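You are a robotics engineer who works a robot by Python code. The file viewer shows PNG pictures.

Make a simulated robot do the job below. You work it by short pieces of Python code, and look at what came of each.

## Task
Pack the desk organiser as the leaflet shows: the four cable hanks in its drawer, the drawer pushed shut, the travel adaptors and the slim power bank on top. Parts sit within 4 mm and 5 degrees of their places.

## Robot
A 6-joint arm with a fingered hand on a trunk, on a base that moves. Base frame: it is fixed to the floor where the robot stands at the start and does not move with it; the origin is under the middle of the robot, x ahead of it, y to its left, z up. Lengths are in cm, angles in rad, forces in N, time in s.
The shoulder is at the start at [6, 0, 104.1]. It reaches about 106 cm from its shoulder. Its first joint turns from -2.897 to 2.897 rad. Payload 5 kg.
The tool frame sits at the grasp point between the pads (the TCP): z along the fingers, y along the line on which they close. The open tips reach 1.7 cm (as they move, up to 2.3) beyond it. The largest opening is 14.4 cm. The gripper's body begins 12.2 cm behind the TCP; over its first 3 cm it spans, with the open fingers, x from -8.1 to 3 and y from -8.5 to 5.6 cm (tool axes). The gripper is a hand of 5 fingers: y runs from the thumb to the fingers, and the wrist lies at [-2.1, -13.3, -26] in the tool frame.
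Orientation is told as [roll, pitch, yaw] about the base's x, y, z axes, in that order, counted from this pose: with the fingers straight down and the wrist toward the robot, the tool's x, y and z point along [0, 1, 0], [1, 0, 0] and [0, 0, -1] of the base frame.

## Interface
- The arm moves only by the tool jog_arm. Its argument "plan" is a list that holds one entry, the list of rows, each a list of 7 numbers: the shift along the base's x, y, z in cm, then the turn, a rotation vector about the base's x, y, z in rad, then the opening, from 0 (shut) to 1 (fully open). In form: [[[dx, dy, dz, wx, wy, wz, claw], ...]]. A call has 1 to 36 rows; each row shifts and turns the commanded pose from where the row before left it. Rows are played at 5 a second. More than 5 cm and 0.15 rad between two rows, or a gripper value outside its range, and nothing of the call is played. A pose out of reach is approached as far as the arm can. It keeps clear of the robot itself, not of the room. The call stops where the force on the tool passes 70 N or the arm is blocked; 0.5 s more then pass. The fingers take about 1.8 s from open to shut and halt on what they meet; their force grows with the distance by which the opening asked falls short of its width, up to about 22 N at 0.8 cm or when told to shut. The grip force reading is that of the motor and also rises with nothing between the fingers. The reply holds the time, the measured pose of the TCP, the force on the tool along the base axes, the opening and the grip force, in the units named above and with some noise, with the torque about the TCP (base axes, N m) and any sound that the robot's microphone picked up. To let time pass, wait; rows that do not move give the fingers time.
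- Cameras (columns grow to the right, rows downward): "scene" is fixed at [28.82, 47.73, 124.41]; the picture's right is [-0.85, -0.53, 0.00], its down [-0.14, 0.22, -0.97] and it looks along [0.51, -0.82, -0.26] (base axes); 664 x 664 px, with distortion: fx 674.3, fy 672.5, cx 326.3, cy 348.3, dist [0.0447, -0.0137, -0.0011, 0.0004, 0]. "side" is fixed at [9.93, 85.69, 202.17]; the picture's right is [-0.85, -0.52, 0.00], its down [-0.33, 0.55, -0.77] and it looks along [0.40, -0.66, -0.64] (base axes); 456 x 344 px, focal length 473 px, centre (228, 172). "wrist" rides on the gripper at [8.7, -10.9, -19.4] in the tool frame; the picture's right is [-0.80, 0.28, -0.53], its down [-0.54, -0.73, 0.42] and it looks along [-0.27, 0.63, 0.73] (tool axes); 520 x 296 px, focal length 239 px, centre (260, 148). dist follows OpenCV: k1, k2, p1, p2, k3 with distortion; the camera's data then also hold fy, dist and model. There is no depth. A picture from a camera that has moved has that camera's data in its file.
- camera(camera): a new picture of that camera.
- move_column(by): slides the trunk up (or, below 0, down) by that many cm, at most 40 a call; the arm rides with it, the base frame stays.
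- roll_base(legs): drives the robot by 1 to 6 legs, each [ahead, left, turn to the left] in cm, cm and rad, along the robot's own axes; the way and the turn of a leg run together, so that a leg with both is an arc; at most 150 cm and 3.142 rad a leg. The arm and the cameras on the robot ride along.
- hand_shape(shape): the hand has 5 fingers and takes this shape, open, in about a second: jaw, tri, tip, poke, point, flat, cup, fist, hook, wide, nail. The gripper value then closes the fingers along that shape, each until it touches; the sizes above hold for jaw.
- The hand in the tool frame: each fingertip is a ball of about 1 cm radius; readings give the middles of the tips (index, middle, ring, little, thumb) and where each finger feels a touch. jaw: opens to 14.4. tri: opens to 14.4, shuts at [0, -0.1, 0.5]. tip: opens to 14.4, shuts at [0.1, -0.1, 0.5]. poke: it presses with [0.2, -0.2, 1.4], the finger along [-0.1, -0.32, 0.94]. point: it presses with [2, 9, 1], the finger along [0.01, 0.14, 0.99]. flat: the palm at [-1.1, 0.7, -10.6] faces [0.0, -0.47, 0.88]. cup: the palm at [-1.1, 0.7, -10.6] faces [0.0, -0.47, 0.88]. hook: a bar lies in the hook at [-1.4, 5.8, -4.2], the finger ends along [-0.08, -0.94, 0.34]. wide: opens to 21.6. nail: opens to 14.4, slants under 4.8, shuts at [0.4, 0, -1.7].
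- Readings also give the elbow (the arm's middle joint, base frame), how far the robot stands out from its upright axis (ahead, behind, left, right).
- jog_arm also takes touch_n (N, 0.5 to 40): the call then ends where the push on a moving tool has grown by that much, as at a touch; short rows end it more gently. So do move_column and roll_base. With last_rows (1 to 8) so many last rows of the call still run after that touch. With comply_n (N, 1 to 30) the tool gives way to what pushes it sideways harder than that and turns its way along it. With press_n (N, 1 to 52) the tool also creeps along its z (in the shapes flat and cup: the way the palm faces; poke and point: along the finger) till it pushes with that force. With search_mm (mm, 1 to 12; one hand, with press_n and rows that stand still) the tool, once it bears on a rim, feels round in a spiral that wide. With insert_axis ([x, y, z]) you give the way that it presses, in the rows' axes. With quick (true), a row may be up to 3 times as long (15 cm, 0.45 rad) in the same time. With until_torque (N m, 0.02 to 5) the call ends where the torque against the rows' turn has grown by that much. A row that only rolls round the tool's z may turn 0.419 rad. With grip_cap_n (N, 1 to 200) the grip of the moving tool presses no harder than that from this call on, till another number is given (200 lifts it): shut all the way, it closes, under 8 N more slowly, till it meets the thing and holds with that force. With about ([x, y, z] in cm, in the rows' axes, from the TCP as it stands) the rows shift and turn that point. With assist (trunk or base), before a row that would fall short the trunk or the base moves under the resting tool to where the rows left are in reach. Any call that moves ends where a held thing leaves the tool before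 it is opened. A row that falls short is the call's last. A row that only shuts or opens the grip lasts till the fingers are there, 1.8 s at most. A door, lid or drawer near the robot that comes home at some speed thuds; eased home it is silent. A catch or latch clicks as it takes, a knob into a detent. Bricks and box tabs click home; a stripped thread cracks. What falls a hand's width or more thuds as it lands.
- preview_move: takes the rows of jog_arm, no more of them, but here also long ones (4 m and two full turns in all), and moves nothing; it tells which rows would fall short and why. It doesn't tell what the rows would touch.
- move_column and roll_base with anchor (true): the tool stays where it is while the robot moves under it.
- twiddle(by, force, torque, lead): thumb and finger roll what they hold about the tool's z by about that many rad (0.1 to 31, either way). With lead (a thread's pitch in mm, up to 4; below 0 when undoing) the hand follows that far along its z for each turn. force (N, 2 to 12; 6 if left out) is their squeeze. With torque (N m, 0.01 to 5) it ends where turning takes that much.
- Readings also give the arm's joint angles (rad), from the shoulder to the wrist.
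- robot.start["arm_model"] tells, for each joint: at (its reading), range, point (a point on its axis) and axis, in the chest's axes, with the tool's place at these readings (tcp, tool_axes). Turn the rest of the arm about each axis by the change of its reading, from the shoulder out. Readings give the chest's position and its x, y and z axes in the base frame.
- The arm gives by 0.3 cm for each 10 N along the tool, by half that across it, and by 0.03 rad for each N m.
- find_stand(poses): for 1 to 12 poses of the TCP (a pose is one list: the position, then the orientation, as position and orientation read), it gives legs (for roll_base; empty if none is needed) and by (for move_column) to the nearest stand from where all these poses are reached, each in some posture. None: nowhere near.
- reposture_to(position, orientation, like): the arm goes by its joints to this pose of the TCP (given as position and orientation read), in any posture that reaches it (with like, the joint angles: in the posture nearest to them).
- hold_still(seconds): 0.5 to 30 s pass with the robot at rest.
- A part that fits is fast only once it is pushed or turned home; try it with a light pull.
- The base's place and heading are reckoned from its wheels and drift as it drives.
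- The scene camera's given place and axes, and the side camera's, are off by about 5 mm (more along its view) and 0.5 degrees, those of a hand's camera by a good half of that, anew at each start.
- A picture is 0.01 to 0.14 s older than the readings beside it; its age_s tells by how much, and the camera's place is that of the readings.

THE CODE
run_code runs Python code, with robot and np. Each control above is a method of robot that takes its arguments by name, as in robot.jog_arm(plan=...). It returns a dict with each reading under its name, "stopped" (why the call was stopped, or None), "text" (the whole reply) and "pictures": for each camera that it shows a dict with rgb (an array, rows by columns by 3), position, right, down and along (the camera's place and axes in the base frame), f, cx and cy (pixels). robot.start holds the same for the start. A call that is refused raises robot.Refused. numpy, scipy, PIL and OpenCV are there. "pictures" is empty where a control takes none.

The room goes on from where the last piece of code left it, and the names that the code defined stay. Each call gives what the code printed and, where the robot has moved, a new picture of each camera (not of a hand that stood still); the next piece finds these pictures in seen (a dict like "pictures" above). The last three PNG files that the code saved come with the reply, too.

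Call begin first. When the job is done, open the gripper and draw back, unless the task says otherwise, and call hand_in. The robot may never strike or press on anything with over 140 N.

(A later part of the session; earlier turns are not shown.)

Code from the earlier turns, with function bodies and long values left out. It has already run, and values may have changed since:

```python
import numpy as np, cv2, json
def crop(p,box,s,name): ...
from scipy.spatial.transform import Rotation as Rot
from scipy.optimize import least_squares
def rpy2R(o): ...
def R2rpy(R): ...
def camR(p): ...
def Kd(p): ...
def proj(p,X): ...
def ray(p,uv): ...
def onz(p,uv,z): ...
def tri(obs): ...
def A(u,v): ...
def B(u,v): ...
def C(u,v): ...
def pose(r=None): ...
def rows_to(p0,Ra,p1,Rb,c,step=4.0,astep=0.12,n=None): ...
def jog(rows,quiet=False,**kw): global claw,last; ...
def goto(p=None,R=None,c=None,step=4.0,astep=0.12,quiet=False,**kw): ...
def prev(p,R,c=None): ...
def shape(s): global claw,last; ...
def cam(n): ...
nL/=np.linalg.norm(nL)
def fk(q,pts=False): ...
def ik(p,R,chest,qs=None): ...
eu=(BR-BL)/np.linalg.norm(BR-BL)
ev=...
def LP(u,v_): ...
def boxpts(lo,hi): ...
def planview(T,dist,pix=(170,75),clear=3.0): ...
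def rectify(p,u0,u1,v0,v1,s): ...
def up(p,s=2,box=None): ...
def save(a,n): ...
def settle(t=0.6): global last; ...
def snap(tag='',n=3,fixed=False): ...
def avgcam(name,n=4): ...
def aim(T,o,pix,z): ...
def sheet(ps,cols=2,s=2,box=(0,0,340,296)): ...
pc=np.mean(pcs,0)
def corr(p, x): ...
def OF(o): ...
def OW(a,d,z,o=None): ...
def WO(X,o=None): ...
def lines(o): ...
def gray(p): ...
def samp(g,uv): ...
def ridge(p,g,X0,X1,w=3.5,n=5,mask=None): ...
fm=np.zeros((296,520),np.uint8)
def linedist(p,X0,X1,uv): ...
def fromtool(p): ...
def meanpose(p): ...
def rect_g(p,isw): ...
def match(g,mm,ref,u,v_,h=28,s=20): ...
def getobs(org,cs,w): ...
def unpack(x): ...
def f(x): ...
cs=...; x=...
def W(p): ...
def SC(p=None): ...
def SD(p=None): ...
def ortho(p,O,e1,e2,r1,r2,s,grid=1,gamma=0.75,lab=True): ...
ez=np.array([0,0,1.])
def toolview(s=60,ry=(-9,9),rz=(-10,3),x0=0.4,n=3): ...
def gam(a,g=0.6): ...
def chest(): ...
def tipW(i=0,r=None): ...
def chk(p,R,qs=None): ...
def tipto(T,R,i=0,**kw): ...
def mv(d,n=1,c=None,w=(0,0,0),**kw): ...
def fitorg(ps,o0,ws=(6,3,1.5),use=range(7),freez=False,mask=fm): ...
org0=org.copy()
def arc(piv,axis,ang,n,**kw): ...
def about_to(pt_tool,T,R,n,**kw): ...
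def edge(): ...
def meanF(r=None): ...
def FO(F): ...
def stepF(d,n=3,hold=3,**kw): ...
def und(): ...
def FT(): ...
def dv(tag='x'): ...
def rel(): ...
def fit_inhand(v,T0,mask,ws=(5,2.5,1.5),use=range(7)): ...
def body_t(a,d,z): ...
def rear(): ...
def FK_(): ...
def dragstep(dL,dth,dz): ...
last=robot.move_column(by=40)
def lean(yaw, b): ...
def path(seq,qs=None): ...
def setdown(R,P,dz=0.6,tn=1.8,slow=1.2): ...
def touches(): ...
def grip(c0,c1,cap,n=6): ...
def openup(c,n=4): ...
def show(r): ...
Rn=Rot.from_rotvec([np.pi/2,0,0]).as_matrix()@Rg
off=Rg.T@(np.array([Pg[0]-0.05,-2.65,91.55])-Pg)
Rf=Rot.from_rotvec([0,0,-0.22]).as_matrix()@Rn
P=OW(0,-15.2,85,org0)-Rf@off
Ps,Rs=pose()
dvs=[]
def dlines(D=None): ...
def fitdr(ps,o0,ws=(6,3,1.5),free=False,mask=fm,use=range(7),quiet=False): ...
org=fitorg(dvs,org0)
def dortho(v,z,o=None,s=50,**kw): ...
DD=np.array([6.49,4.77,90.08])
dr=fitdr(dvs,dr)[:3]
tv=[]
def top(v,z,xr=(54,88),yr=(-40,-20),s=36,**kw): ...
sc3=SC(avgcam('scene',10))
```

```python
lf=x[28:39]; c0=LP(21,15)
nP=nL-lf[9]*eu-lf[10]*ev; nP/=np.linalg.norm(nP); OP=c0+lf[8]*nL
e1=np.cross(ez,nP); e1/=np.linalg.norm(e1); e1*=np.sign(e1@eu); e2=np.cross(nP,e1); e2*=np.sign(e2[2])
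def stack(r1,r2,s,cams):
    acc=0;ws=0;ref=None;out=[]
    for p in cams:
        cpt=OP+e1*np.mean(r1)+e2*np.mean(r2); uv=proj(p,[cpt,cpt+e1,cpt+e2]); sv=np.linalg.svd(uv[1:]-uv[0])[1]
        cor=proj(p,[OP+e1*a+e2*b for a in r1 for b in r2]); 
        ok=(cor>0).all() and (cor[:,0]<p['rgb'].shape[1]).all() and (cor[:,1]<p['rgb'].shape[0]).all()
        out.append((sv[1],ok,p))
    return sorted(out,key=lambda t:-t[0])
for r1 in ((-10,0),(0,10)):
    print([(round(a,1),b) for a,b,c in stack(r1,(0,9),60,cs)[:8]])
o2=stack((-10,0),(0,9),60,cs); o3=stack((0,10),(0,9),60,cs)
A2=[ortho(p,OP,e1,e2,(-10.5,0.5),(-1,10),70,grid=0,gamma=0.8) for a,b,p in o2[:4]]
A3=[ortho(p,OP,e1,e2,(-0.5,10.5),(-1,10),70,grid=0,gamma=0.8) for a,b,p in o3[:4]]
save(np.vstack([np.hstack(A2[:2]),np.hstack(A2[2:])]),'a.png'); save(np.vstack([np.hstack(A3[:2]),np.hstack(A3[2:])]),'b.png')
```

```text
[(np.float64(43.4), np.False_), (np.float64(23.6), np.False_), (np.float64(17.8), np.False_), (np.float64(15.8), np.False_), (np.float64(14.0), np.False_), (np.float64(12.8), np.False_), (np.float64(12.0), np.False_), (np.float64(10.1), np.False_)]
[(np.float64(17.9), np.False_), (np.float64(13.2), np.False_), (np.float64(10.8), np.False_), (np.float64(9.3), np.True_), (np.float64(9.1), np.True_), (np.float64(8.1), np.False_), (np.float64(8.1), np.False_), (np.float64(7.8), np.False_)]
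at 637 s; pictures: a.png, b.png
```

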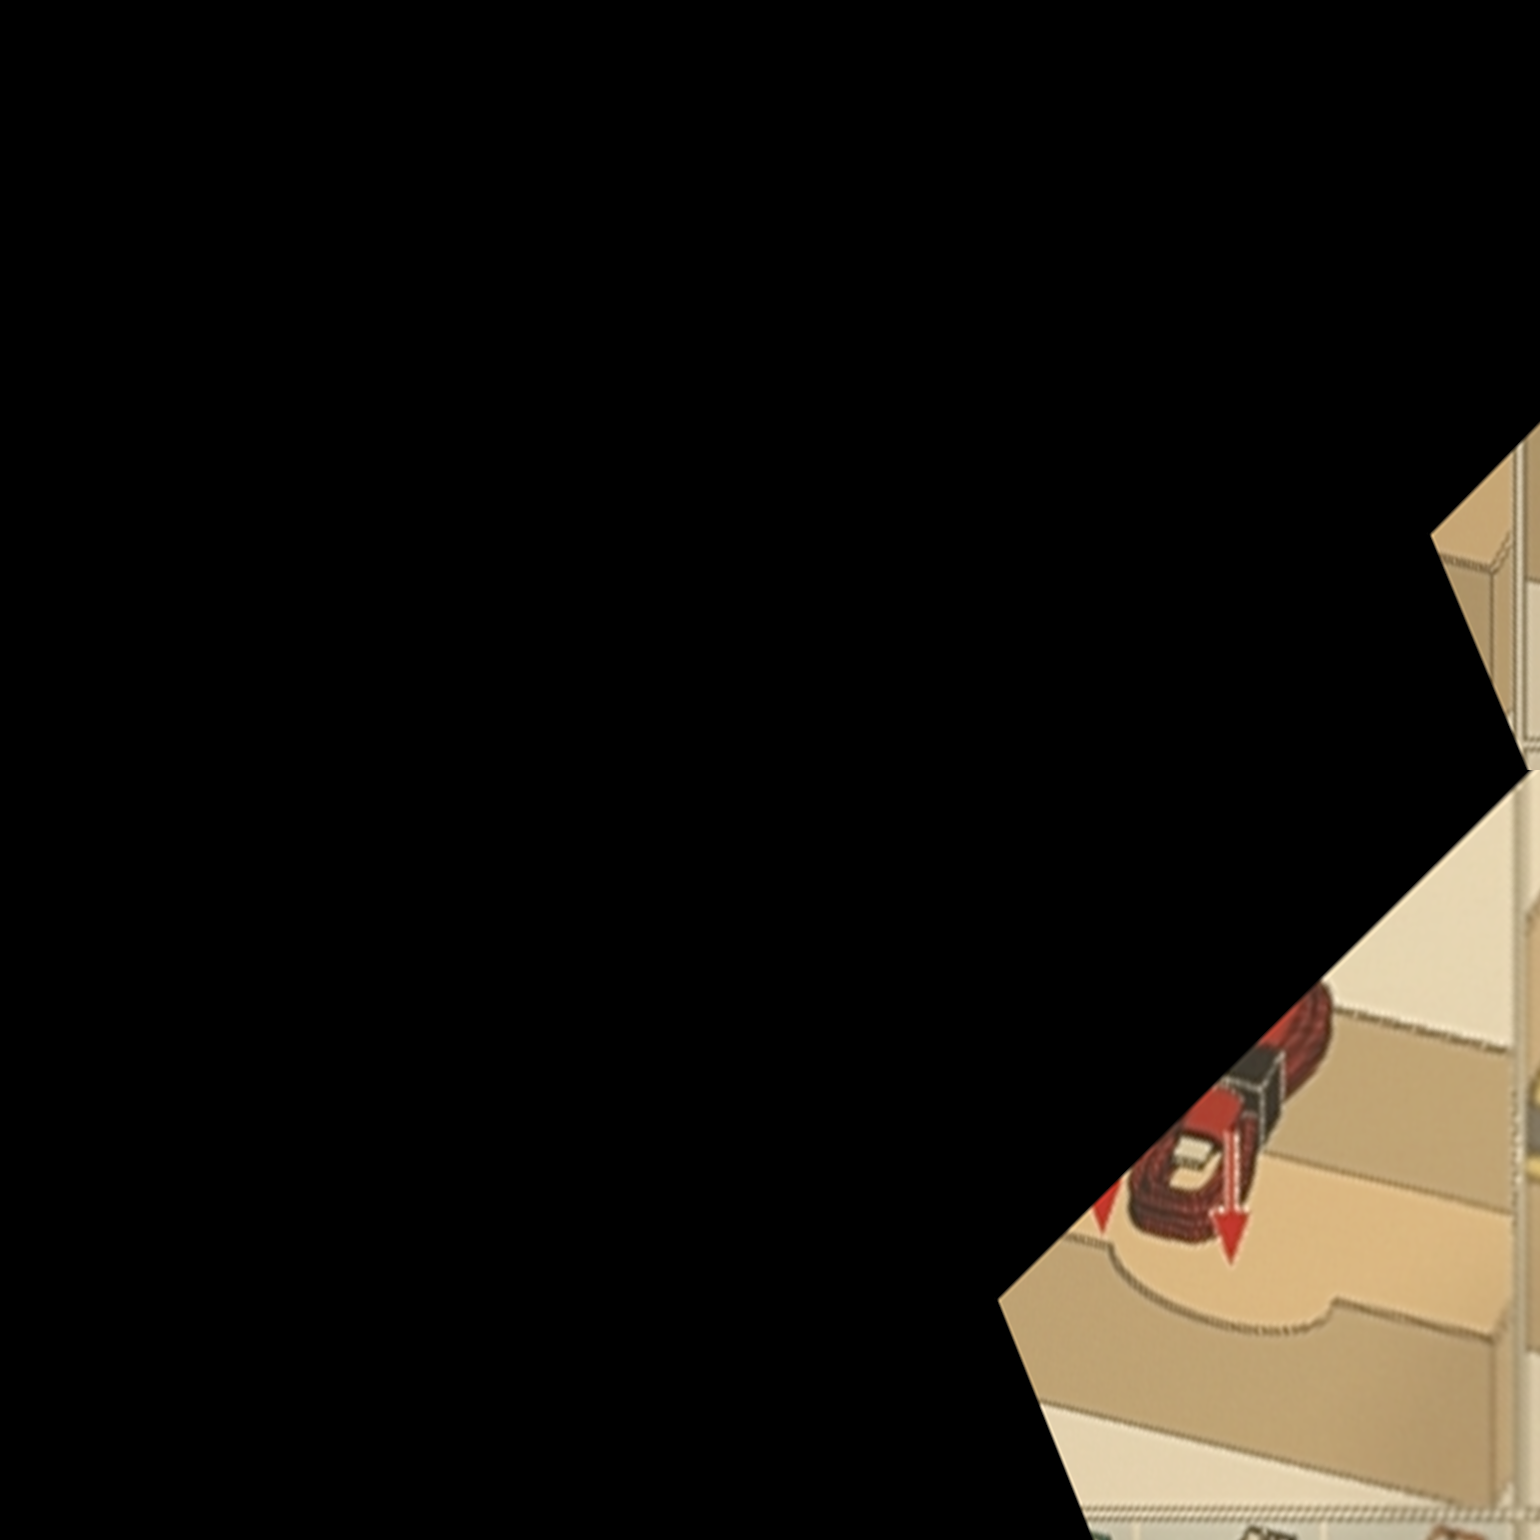

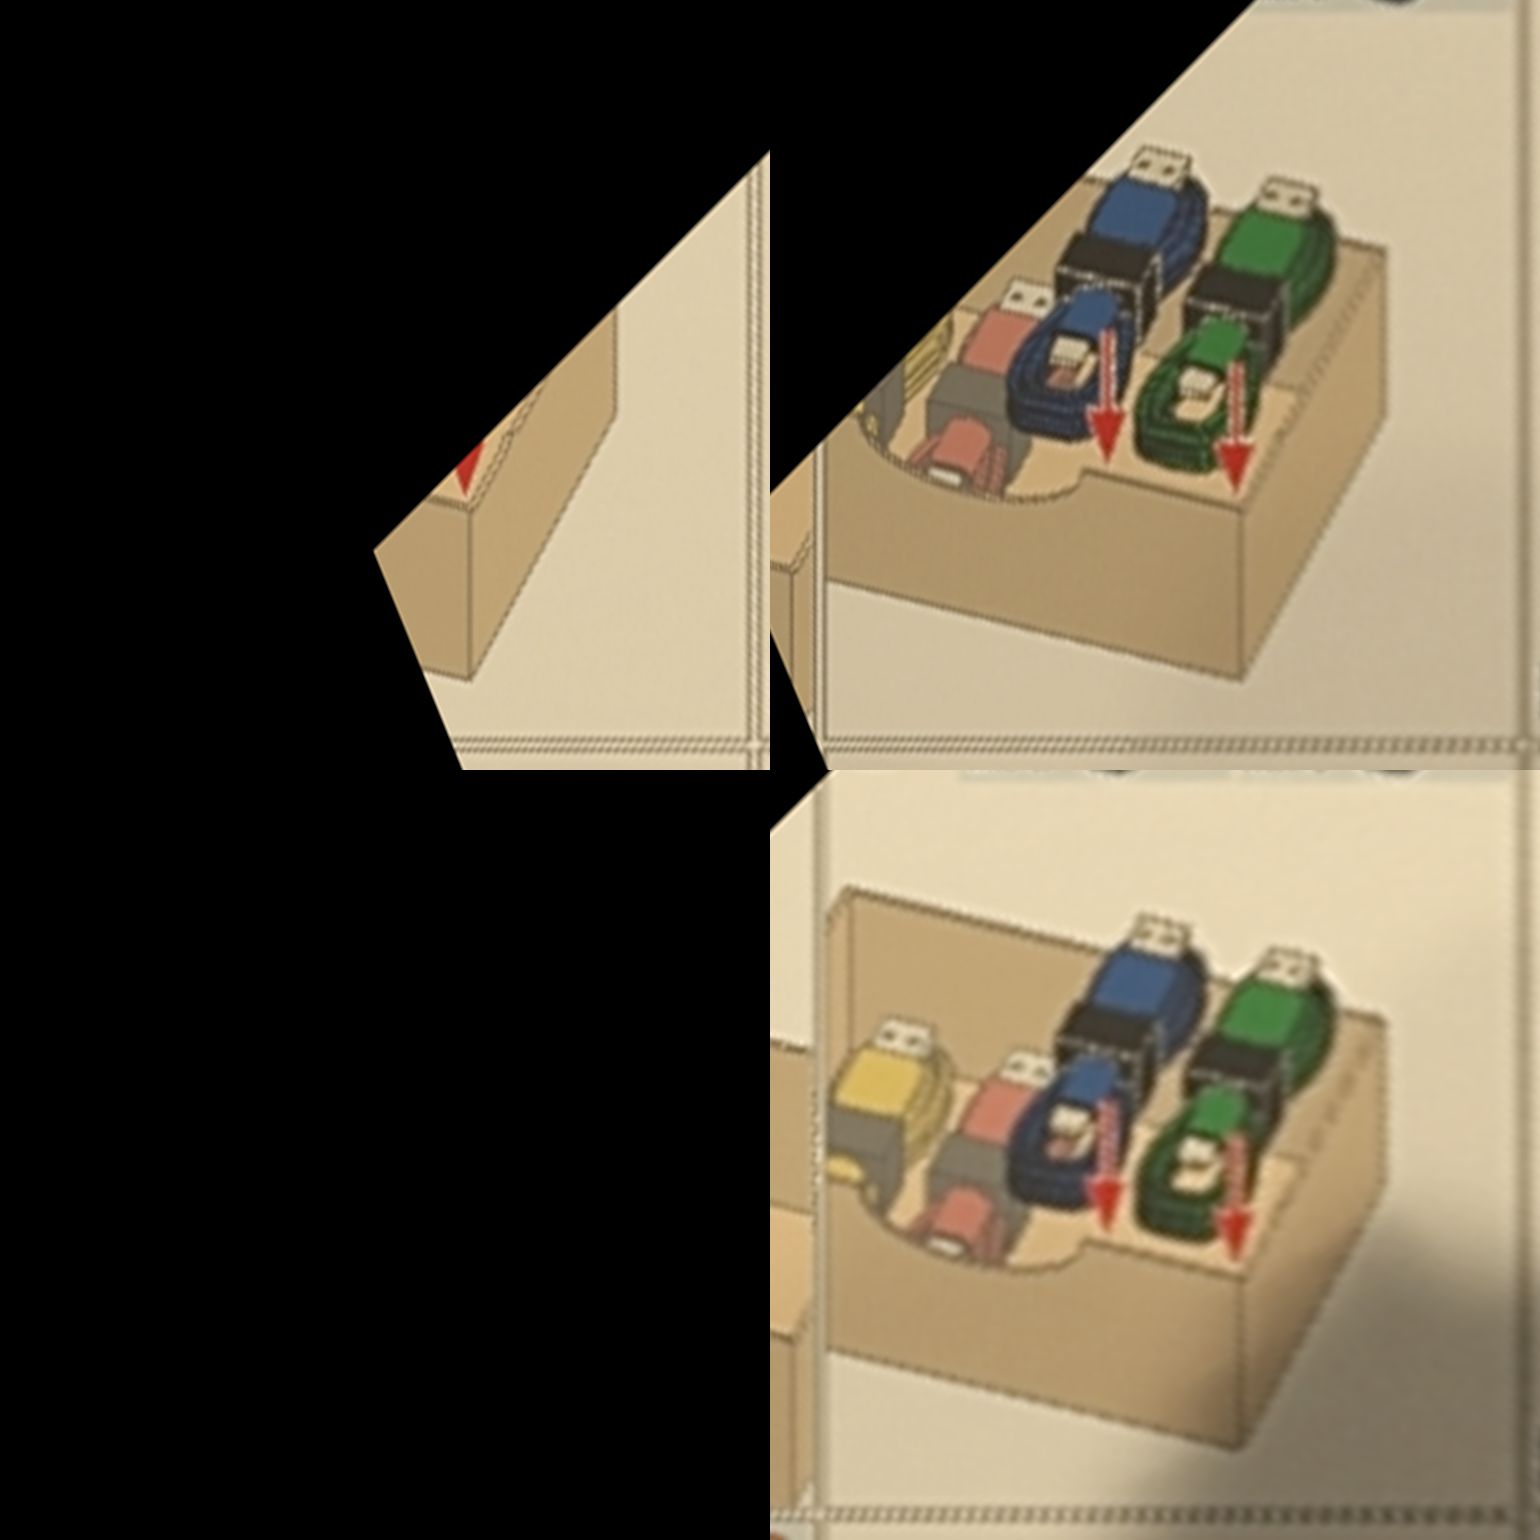

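```python
TA=dict(yellow=-4.7,red=-1.57,blue=1.57,green=4.7)
def colmask(im,name):
    hsv=cv2.cvtColor(im,cv2.COLOR_RGB2HSV).astype(int);H,S_,V_=hsv[...,0],hsv[...,1],hsv[...,2]
    if name=='yellow': return (H>19)&(H<34)&(S_>140)&(V_>50)
    if name=='green': return (H>40)&(H<90)&(S_>70)&(V_>20)
    if name=='red': return ((H<7)|(H>172))&(S_>110)&(V_>30)
    if name=='blue': return (H>95)&(H<125)&(S_>60)&(V_>25)
def hankpose(v,name,guess,z,r=5.5,s=30,dbg=None):
    g=np.array([guess[0],guess[1],z]); im=ortho(v,g,[1,0,0],[0,1,0],(-r,r),(-r,r),s,grid=0,gamma=1)
    m=colmask(im,name).astype(np.uint8); m=cv2.morphologyEx(m,cv2.MORPH_OPEN,np.ones((3,3)))
    n,lab,st,ce=cv2.connectedComponentsWithStats(m); keep=[i for i in range(1,n) if st[i,4]>0.12*st[1:,4].max()]
    ys,xs=np.nonzero(np.isin(lab,keep)); P=np.stack([(xs+.5)/s-r,r-(ys+.5)/s],1)
    best=min(((np.ptp(P@[-np.sin(t),np.cos(t)]),t) for t in np.arange(0,np.pi,0.005)))
    t=best[1]; u=np.array([np.cos(t),np.sin(t)]); w=np.array([-u[1],u[0]])
    lo,hi=np.percentile(P@u,[0.2,99.8]); l2,h2=np.percentile(P@w,[0.3,99.7])
    c=g[:2]+u*(lo+hi)/2+w*(l2+h2)/2
    if dbg is not None:
        im=im.copy(); cs_,_=cv2.findContours(np.isin(lab,keep).astype(np.uint8),0,1); cv2.drawContours(im,cs_,-1,(255,0,255),1); dbg.append(im)
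    return np.array([c[0],c[1],t,hi-lo,h2-l2])
G0=dict(yellow=(70.4,-26.6),green=(65.1,-26.2),red=(59.9,-25.8),blue=(77.2,-28.7))
dbg=[];HP={}
for n,g in G0.items():
    rs=[hankpose(v,n,g,86.1,dbg=dbg) for v in tv[:3] if not(n in('red','green') and v is tv[2])]
    print(n,np.array(rs)); HP[n]=np.mean(rs,0)
save(np.vstack([np.hstack(dbg[:5]),np.hstack(dbg[5:10])]),'a.png')
goto([72,-28,98],[0,0,0],quiet=True)
shape('tip'); jog([[0,0,0,0,0,0,0.27]]*2,quiet=True); settle(); print(last['width'],last['fingertips'])
```

```text
yellow [[ 70.33  -26.813   1.54    8.154   2.507]
 [ 70.367 -26.819   1.54    8.151   2.414]
 [ 70.568 -26.697   1.565   8.37    2.474]]
green [[ 65.095 -26.344   1.435   8.286   2.516]
 [ 65.137 -26.302   1.44    8.338   2.537]]
red [[ 59.872 -26.408   1.515   7.212   2.39 ]
 [ 59.879 -25.903   1.54    8.206   2.466]]
blue [[ 77.311 -28.622   1.01    8.382   2.63 ]
 [ 77.361 -28.6     1.015   8.343   2.527]
 [ 77.523 -28.473   1.005   8.067   2.377]]
t 640.4 pos [71.99, -27.94, 98.1] ori [-0.001, -0.001, -0.003] F [0.3, 0.4, -0.2] w 13.07 gf 0.0 stop 
[[0.07, 7.65, 0.47], [-1.33, -0.56, -6.82], [-3.53, -1.04, -8.04], [-5.23, -1.16, -8.79], [0.29, -7.78, 0.36]]
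3.85 [[0.14, 2.87, 0.65], [-1.19, -0.44, -6.68], [-3.49, -0.93, -7.92], [-5.24, -1.12, -8.77], [0.05, -3.04, 0.37]]
at 643 s; pictures: scene, wrist, side, a.png
```

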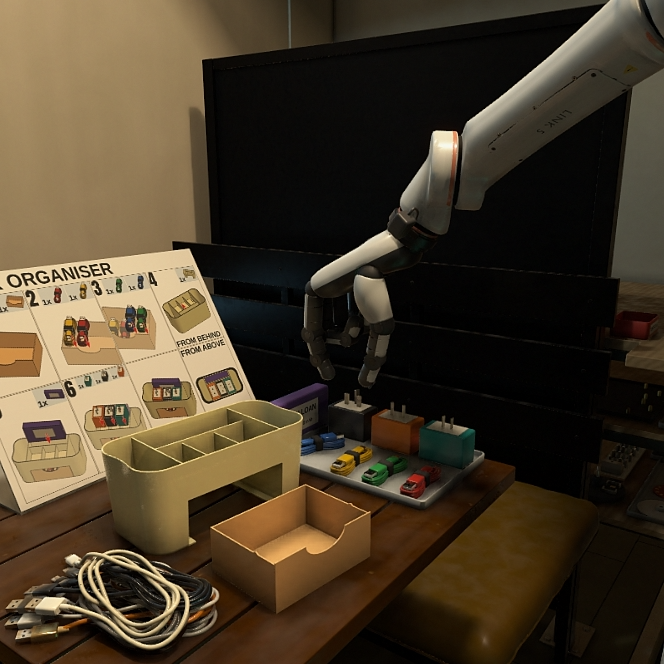

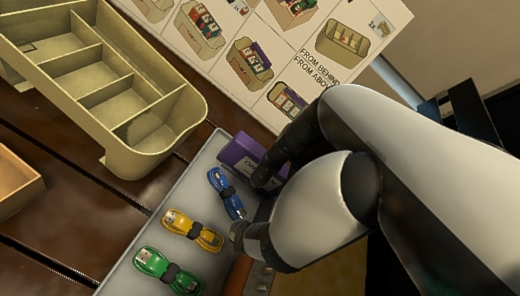

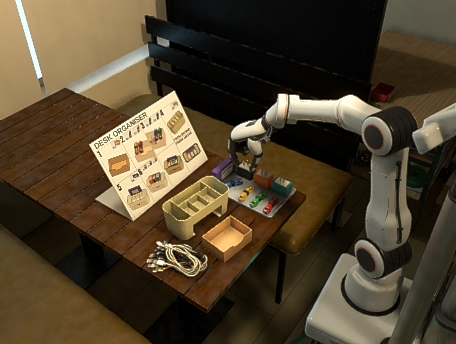

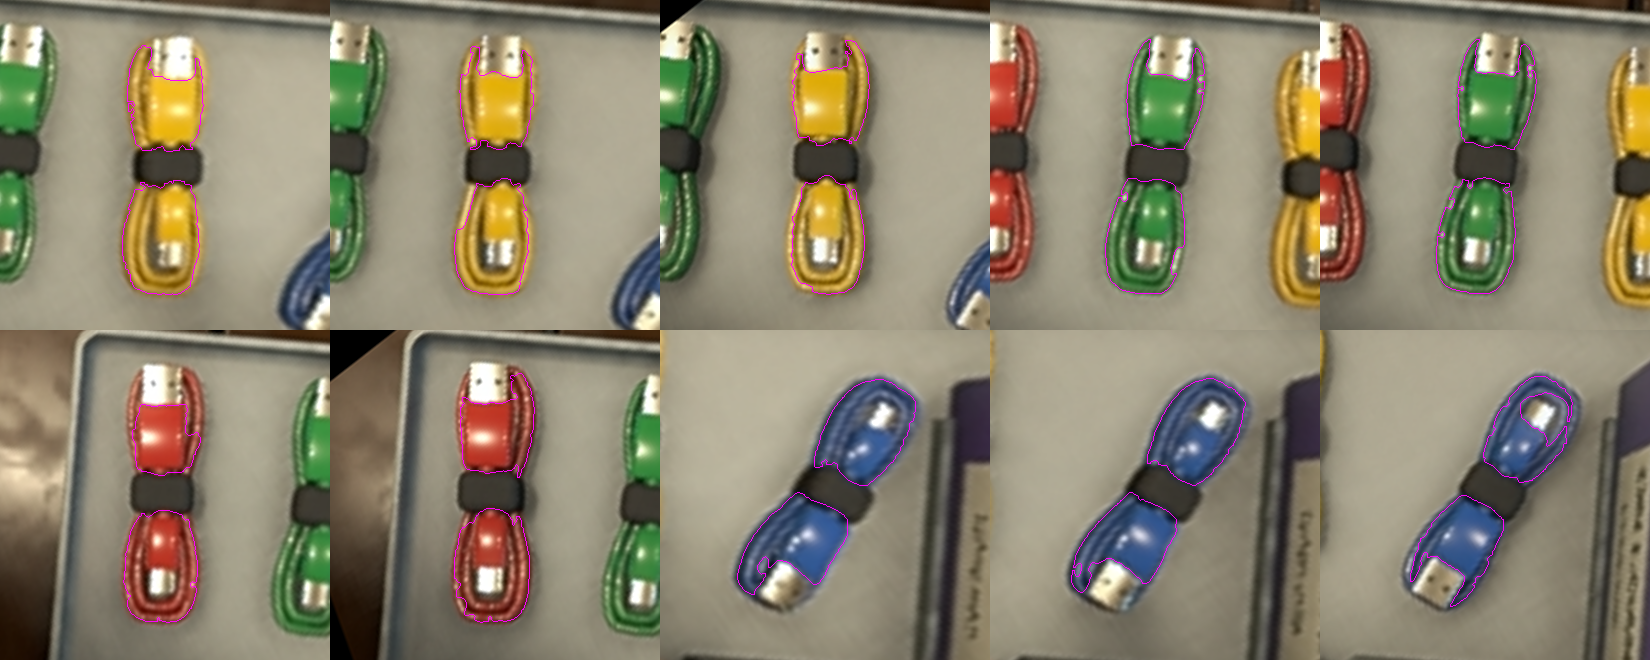

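```python
def fine(p,R,tol=0.07,it=3,**kw):
    p=np.array(p,float); R=np.array(R,float)
    if R.shape==(3,): R=rpy2R(R)
    for i in range(it):
        settle(0.5); P_,R_=pose(); e=p-P_; w=Rot.from_matrix(R@R_.T).as_rotvec()
        if np.linalg.norm(e)<tol and np.linalg.norm(w)<0.006: break
        k=1.0 if np.linalg.norm(e)>0.3 else 0.7
        n=int(max(2,np.ceil(np.linalg.norm(e)/0.7),np.ceil(np.linalg.norm(w)/0.05)))
        r=mv(e*k,n,w=w*k,quiet=True,**kw)
        if r['stopped']: break
    else: settle(0.5)
    return pose()[0]-p
HP=dict(yellow=(70.42,-26.65,-0.02),green=(65.12,-26.2,-0.13),red=(59.88,-25.8,-0.03),blue=(77.35,-28.65,-0.56))
hx,hy,hyaw=HP['yellow']; R=rpy2R([0,0,hyaw]); mid=np.array([0.05,-0.07,0])
jog([[0,0,0,0,0,0,0.23]]*2,quiet=True)
P=np.array([hx,hy,0])-R@mid
goto(P+[0,0,90],R,step=2.5,quiet=True); print(fine(P+[0,0,89.5],R))
snap('y0'); print(last['fingertips'])
mv([0,0,-1.7],4,touch_n=2,quiet=True)
r=mv([0,0,-1.6],24,touch_n=1.5,quiet=True); settle(); show(last); print(tipW(0),tipW(4))
save(up(snap('y1'),5,(170,130,330,296)),'a.png')
save(gam(up(avgcam('scene'),7,(300,390,430,500))),'b.png')
```

```text
[ 0.031  0.021 -0.06 ]
[[-0.05, 2.59, 0.57], [-1.19, -0.44, -6.68], [-3.49, -0.93, -7.92], [-5.24, -1.12, -8.77], [-0.15, -2.77, 0.48]]
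t 654.3 pos [70.57, -26.74, 87.24] ori [0.008, 0.0, -0.02] F [-0.2, 0.0, 0.4] w 2.88 gf 0.0 stop stopped in row 11: the force on the tool changed by as much 
t 654.9 pos [70.57, -26.74, 87.25] ori [0.008, 0.0, -0.02] F [-0.8, 0.0, -0.2] w 2.88 gf 0.0 stop 
   | mean force: [0.01, 0.12, 0.07]
[ 73.159 -26.837  86.68 ] [ 67.82  -26.691  86.76 ]
at 655 s; pictures: scene, wrist, side, a.png, b.png
```

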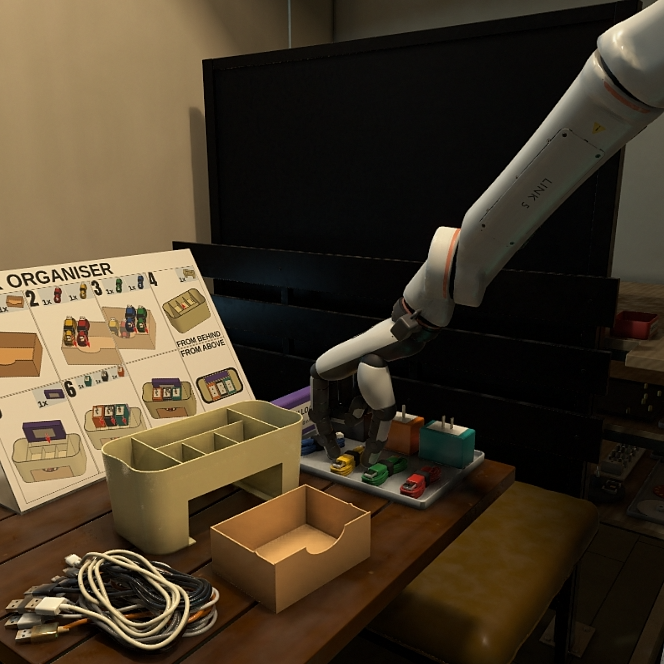

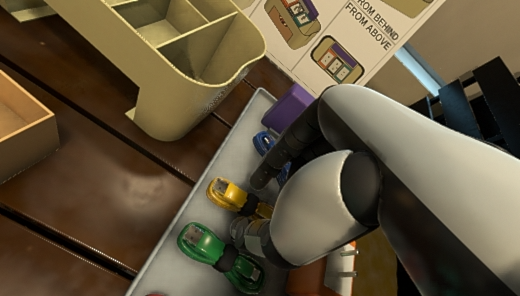

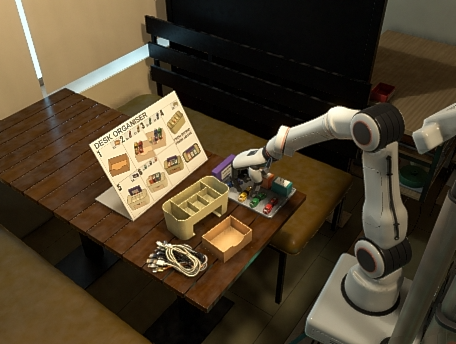

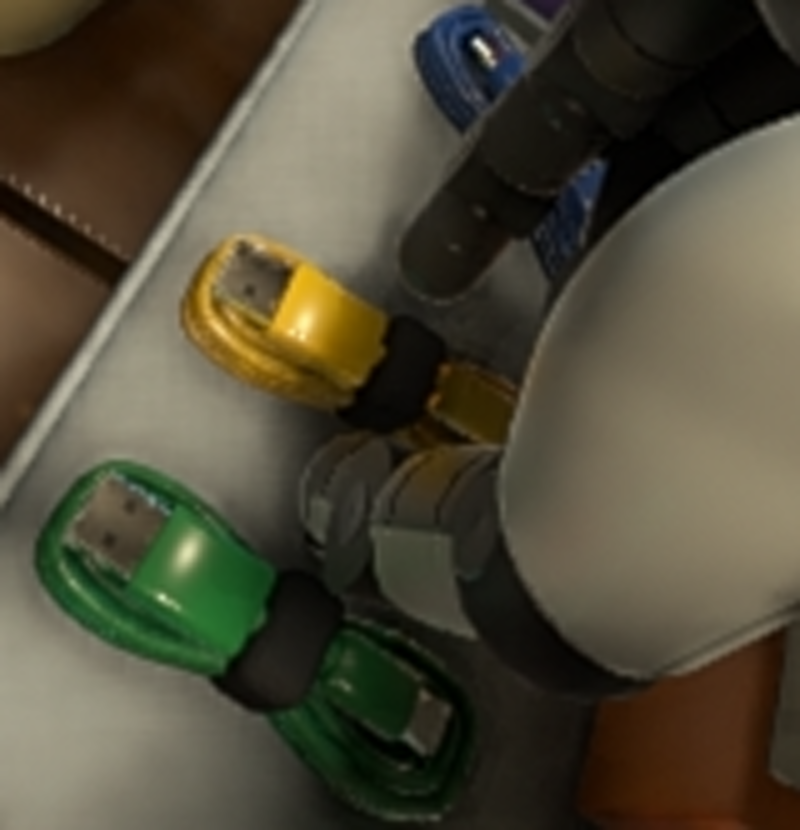

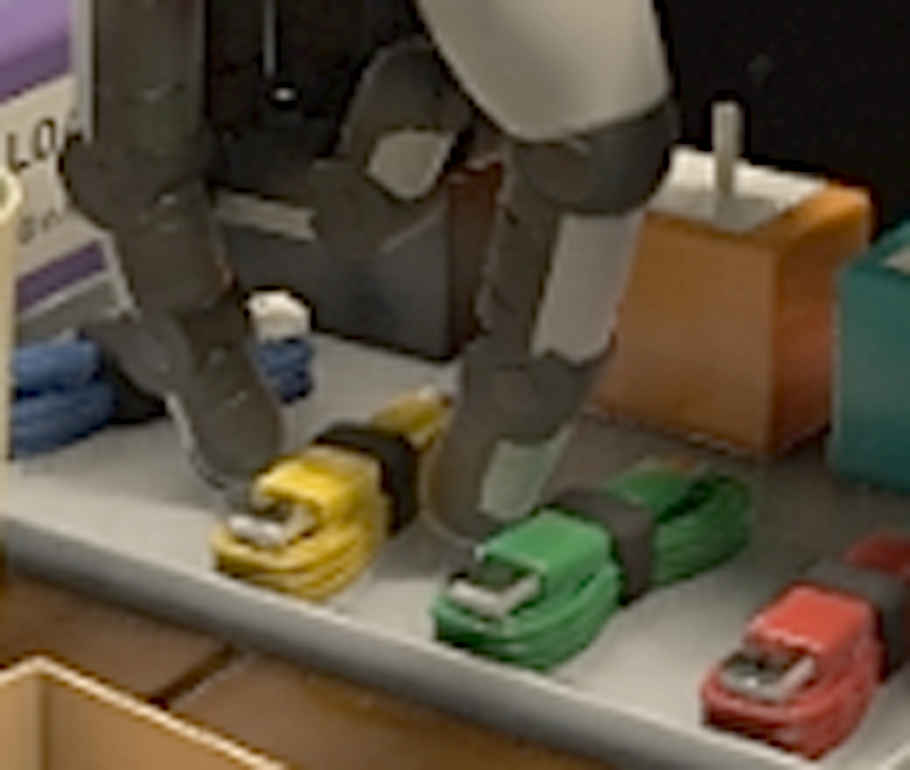

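```python
r=mv([0,0,-0.9],14,touch_n=2.5,quiet=True); settle(); show(last); print(tipW(0),tipW(4))
zf=min(tipW(0)[2],tipW(4)[2])-1.0; print('floor',zf)
print(fine(P+[0,0,87.3],R))
grip(None,0.0,5,n=8); print(last['fingertips'])
Pg,Rg=pose()
mv([0,0,2.4],4,quiet=True); settle(1.5); show(last)
save(up(snap('y2'),5,(170,130,330,296)),'a.png')
save(gam(up(avgcam('scene'),7,(300,390,430,500))),'b.png')
```

```text
t 656.7 pos [70.59, -26.64, 87.37] ori [0.008, 0.0, -0.02] F [0.6, -0.7, 0.7] w 3.64 gf 0.1 stop stopped in row 4: the force on the tool changed by as much a
t 657.3 pos [70.7, -26.71, 87.37] ori [0.008, 0.0, -0.02] F [-0.8, -0.9, 0.5] w 3.64 gf 0.2 stop 
   | mean force: [0.15, -0.23, -0.07]
[ 73.279 -26.768  86.9  ] [ 67.931 -26.631  86.94 ]
floor 85.89993504077312
[-0.059  0.071 -0.06 ]
['touch: [[0.07, 0.81, 0.61], -, -, -, [-0.02, -1.21, 0.41]]'] 1.55 4.6
[[0.14, 1.58, 0.62], [-1.17, -0.41, -8.08], [-3.59, -0.71, -9.11], [-5.19, -0.87, -9.72], [0.04, -2.21, 0.43]]
t 666.7 pos [70.46, -26.65, 89.64] ori [0.002, 0.006, -0.019] F [0.7, 0.9, -0.3] w 1.55 gf 4.7 stop 
   | mean force: [0.14, 0.05, -0.47]
   | touch: [[0.04, 0.8, 0.63], -, -, -, [0.01, -1.26, 0.41]]
at 667 s; pictures: scene, wrist, side, a.png, b.png
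```

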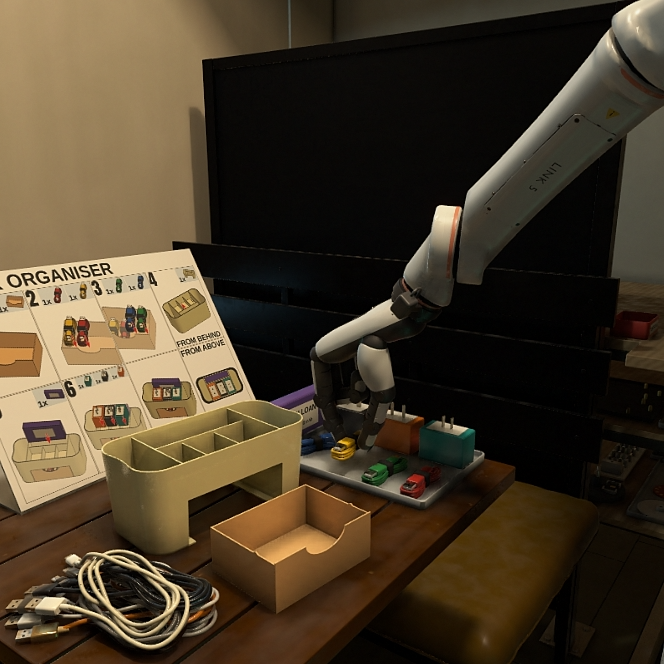

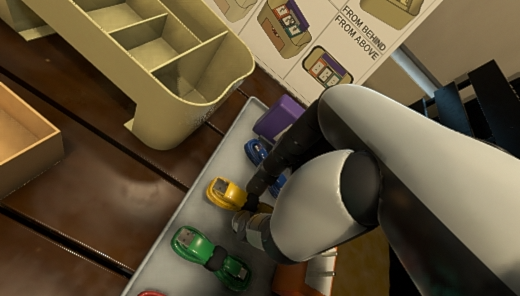

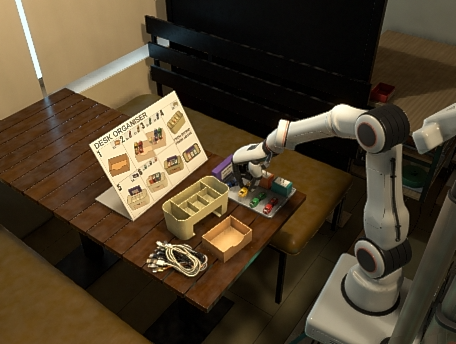

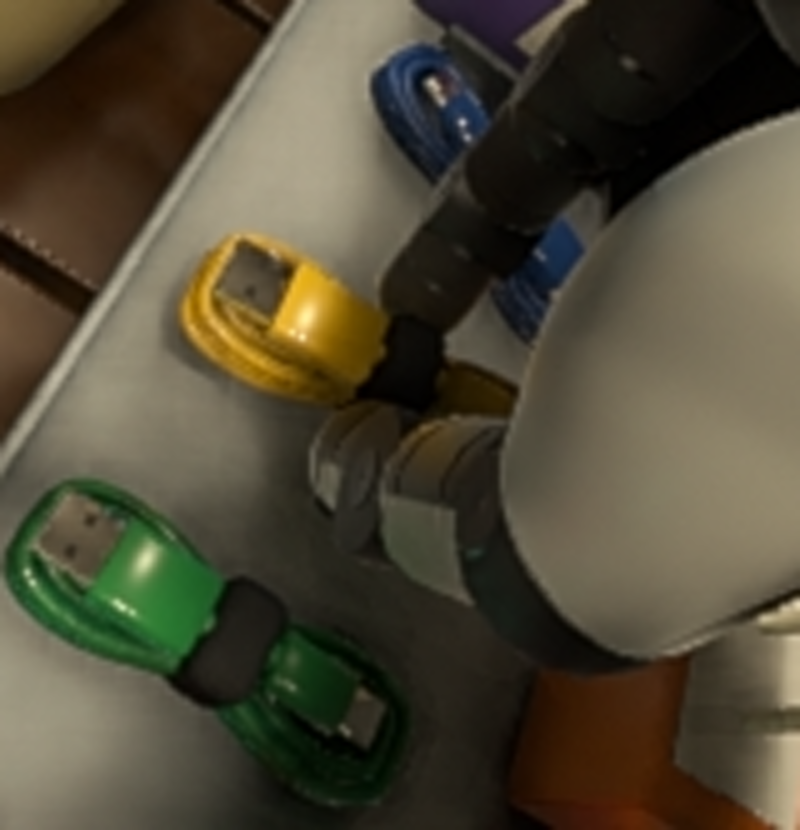

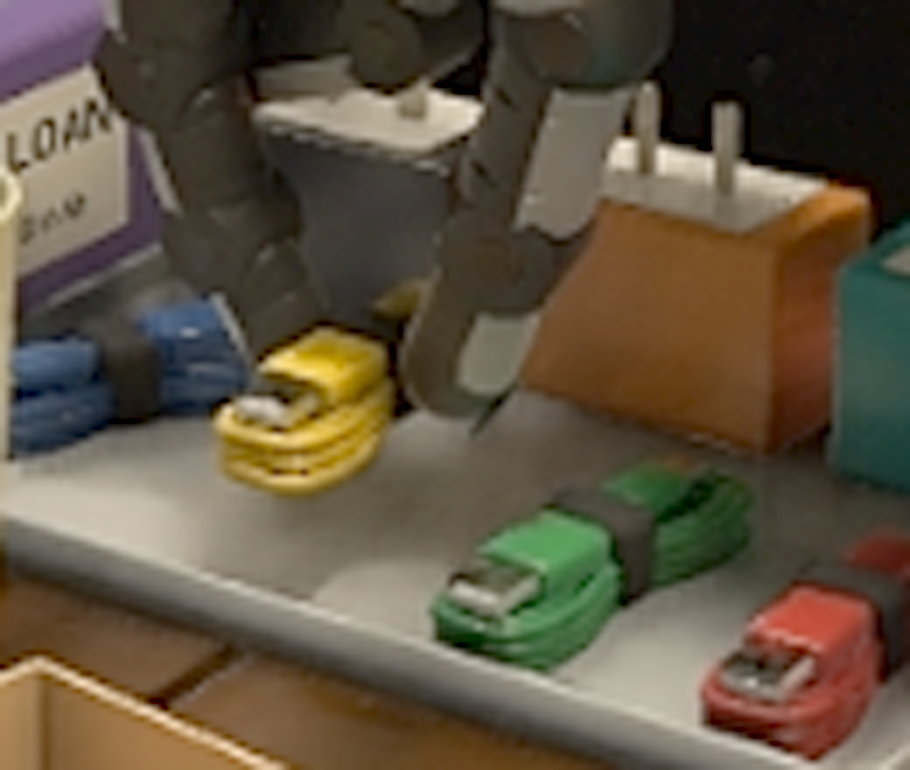

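```python
hk_t=np.array([0.02,-0.22,1.82])   # hank bottom centre in tool frame
def DW(a,d,z): return OW(a,d,z,dr)
def WD(X): return WO(X,dr)
tm=np.zeros((296,520),np.uint8); cv2.fillPoly(tm,[np.array([[200,172],[245,172],[275,130],[320,80],[520,80],[520,296],[300,296],[228,240],[200,212]])],1)
mv([0,0,8],4,quiet=True)
Rp=rpy2R([0,0,dr[2]-np.pi/2])
goto([66,-14,99],[0,0,-0.9],step=3,astep=0.08,quiet=True)
goto(DW(-0.9,0,96)-Rp@hk_t,Rp,step=3,astep=0.08,quiet=True)
v1=W(snap('yh1'))
goto(DW(-0.9,0,91)-Rp@hk_t,Rp,step=2,quiet=True)
v2=W(snap('yh2')); show(last)
for v in (v1,v2): fitdr([v],dr,mask=tm,ws=(4,2,1.5))
save(np.hstack([dortho(v1,90.08),dortho(v2,92.0)]),'a.png')
```

```text
t 676.8 pos [64.37, -2.77, 92.85] ori [-0.004, 0.0, -1.791] F [0.0, -0.1, 0.0] w 1.54 gf 5.0 stop 
   | mean force: [-0.04, 0.14, -0.24]
   | touch: [[0.11, 0.8, 0.6], -, -, -, [0.05, -1.21, 0.39]]
drawer [64.084 -3.396 -0.219  6.49   4.77  90.08 ] n 14 med 0.13
drawer [64.117 -3.334 -0.22   6.49   4.77  90.08 ] n 11 med 0.02
at 677 s; pictures: scene, wrist, side, a.png
```

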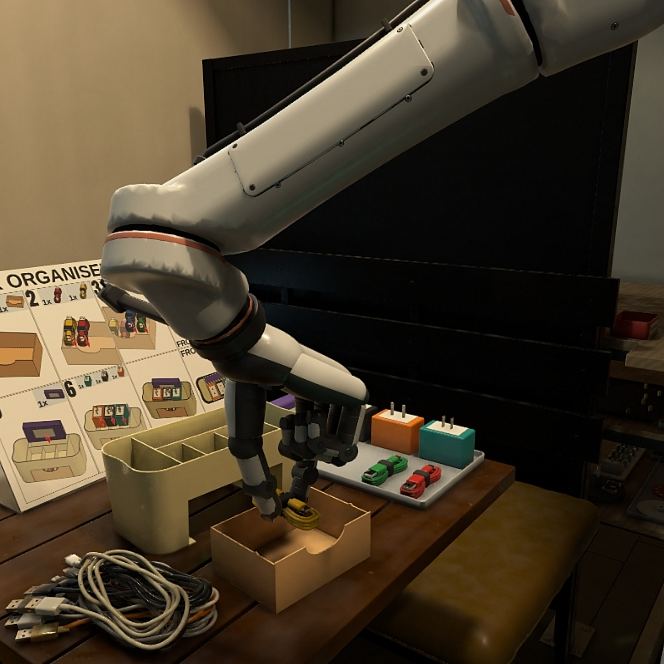

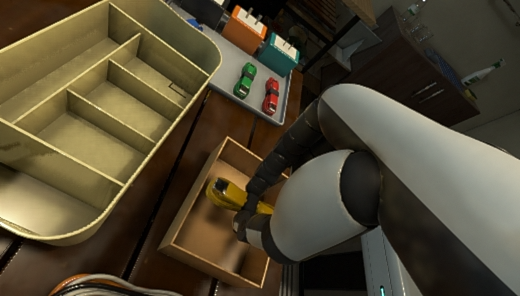

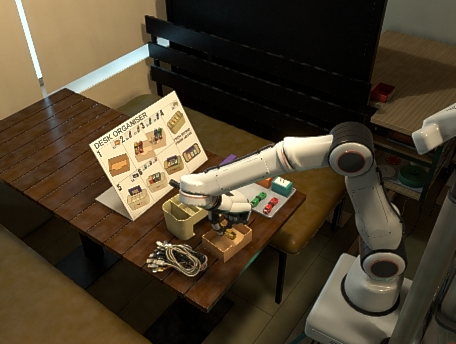

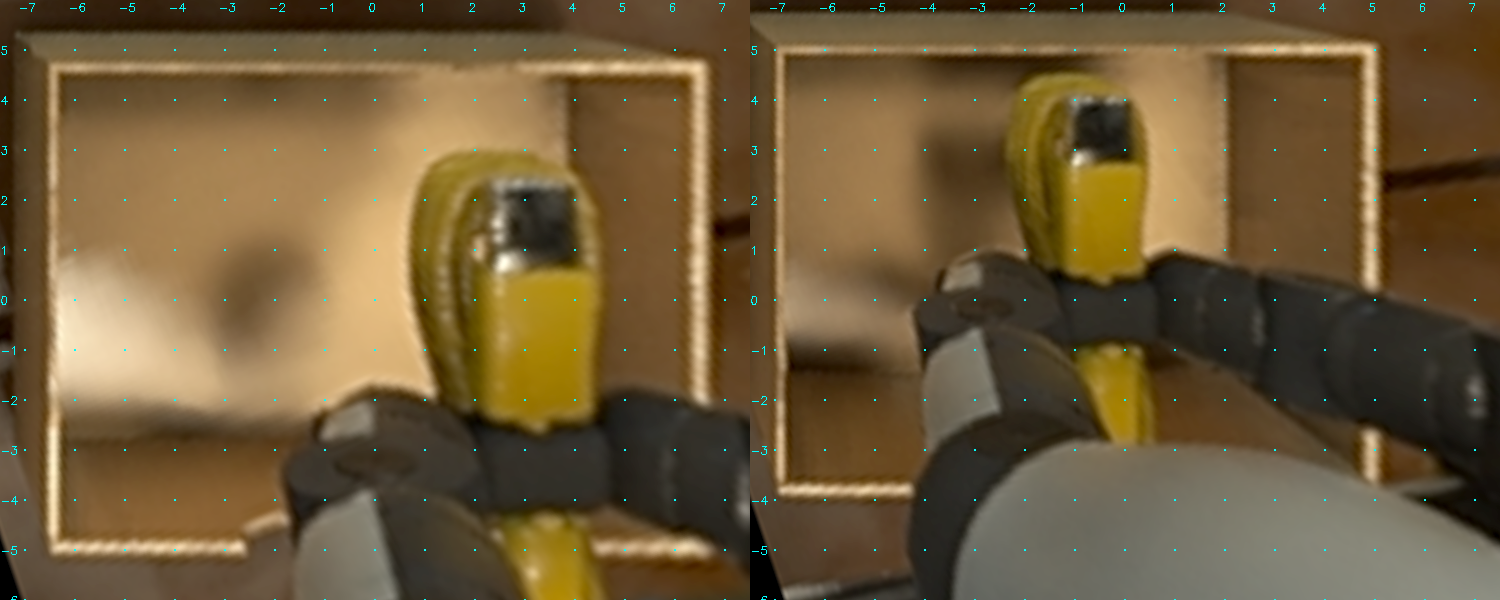

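```python
P=DW(-0.9,-0.22,85.2)-Rp@hk_t
print(fine(P+[0,0,5.5],Rp))
mv([0,0,-4.6],10,quiet=True,touch_n=4)
print(fine(P+[0,0,0.5],Rp)); show(last)
for i in range(6):
    mv([0,0,-0.12],2,quiet=True); settle(1); F=meanF(); print(pose()[0][2],F)
    if F[2]>0.5: break
openup(0.2); print(last['fingertips'])
mv([0,0,6],8,quiet=True)
v=W(snap('yp')); show(last)
save(dortho(v,86.3),'a.png')
```

```text
[0.029 0.061 0.09 ]
[-0.001 -0.109 -0.01 ]
t 686.9 pos [64.13, -2.76, 87.51] ori [0.0, 0.004, -1.791] F [0.1, -0.5, -0.8] w 1.54 gf 5.0 stop 
   | mean force: [-0.27, -0.16, -0.6]
   | touch: [[0.16, 0.72, 0.58], -, -, -, [0.05, -1.23, 0.37]]
87.31 [-0.12 -0.31 -0.32]
87.31 [ 0.06  0.07 -0.14]
87.11 [-0.03 -0.07 -0.26]
87.17 [ 0.19 -0.22  0.74]
['touch: [[0.36, 2.66, 1.85], -, -, -, -]'] 2.78 0.1
[[0.02, 2.5, 0.61], [-1.21, -0.68, -6.68], [-3.64, -1.06, -7.75], [-5.2, -1.2, -8.81], [0.05, -2.58, 0.34]]
t 698.3 pos [64.09, -2.71, 93.03] ori [0.0, 0.001, -1.795] F [-0.6, 0.7, -0.6] w 2.75 gf 0.1 stop 
   | mean force: [-0.3, -0.18, 0.01]
at 698 s; pictures: scene, wrist, side, a.png
```

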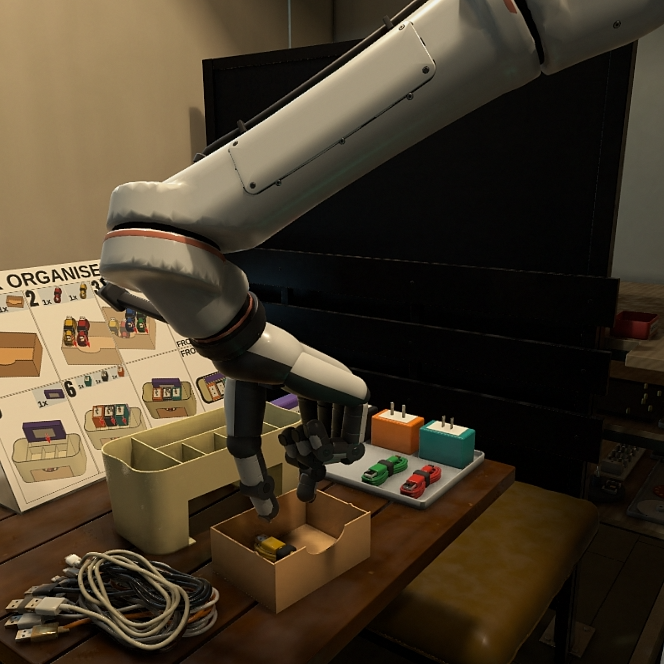

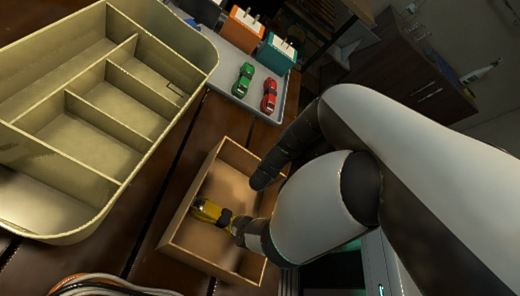

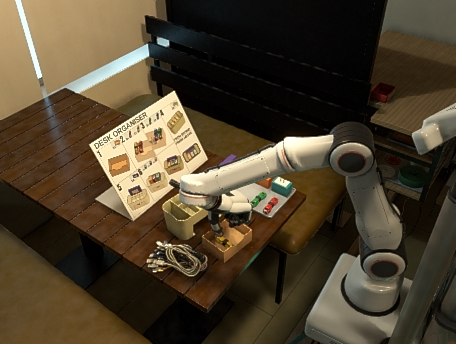

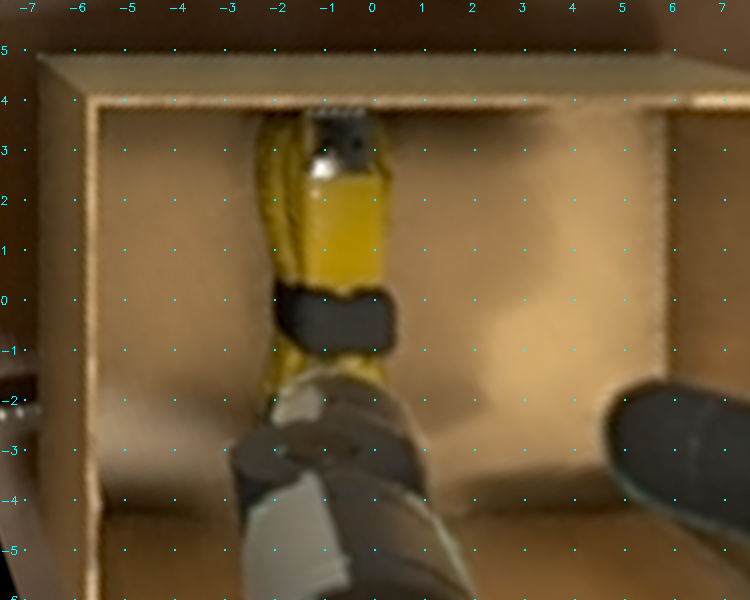

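```python
mv([0,0,5],3,quiet=True); shape('point')
pm=np.zeros((296,520),np.uint8); cv2.fillPoly(pm,[np.array([[240,185],[250,120],[310,80],[520,80],[520,296],[260,296],[245,215]])],1)
def viewpose(yaw,pitch,h=113,a=0,d=0):
    R=rpy2R([0,pitch,yaw]); return DW(a,d,h)-R@pc,R
def look(yaw=None,pitch=0.42,h=116,names=('yellow',),a=0,d=0,mask=None,sv='a.png',s=70):
    global dr
    p,R=viewpose(dr[2]-np.pi/2 if yaw is None else yaw,pitch,h,a,d)
    if pose()[0][2]<94: goto([*pose()[0][:2],95],quiet=True)
    goto(p,R,step=3,astep=0.1,quiet=True); v=W(snap('look',4))
    o=fitdr([v],dr,mask=pm if mask is None else mask,ws=(7,3,1.5))[:3]; v['dr']=o; dr=o
    if sv: save(np.hstack([dortho(v,87.15,o,s=s)]),sv)
    return v
print(viewpose(dr[2]-np.pi/2,0.42,116)[0])
v=look()
```

```text
t 700.9 pos [64.23, -2.66, 98.1] ori [-0.002, 0.001, -1.797] F [0.4, 0.1, 0.5] w 0.01 gf 0.2 stop 
[[2.02, 9.16, -0.16], [-1.34, -1.22, -7.38], [-3.51, -1.51, -8.16], [-5.18, -1.52, -9.02], [2.75, 4.65, -3.86]]
[55.29  -3.482 93.832]
drawer [64.153 -3.36  -0.221  6.49   4.77  90.08 ] n 20 med 0.09
at 703 s; pictures: scene, wrist, side, a.png
```

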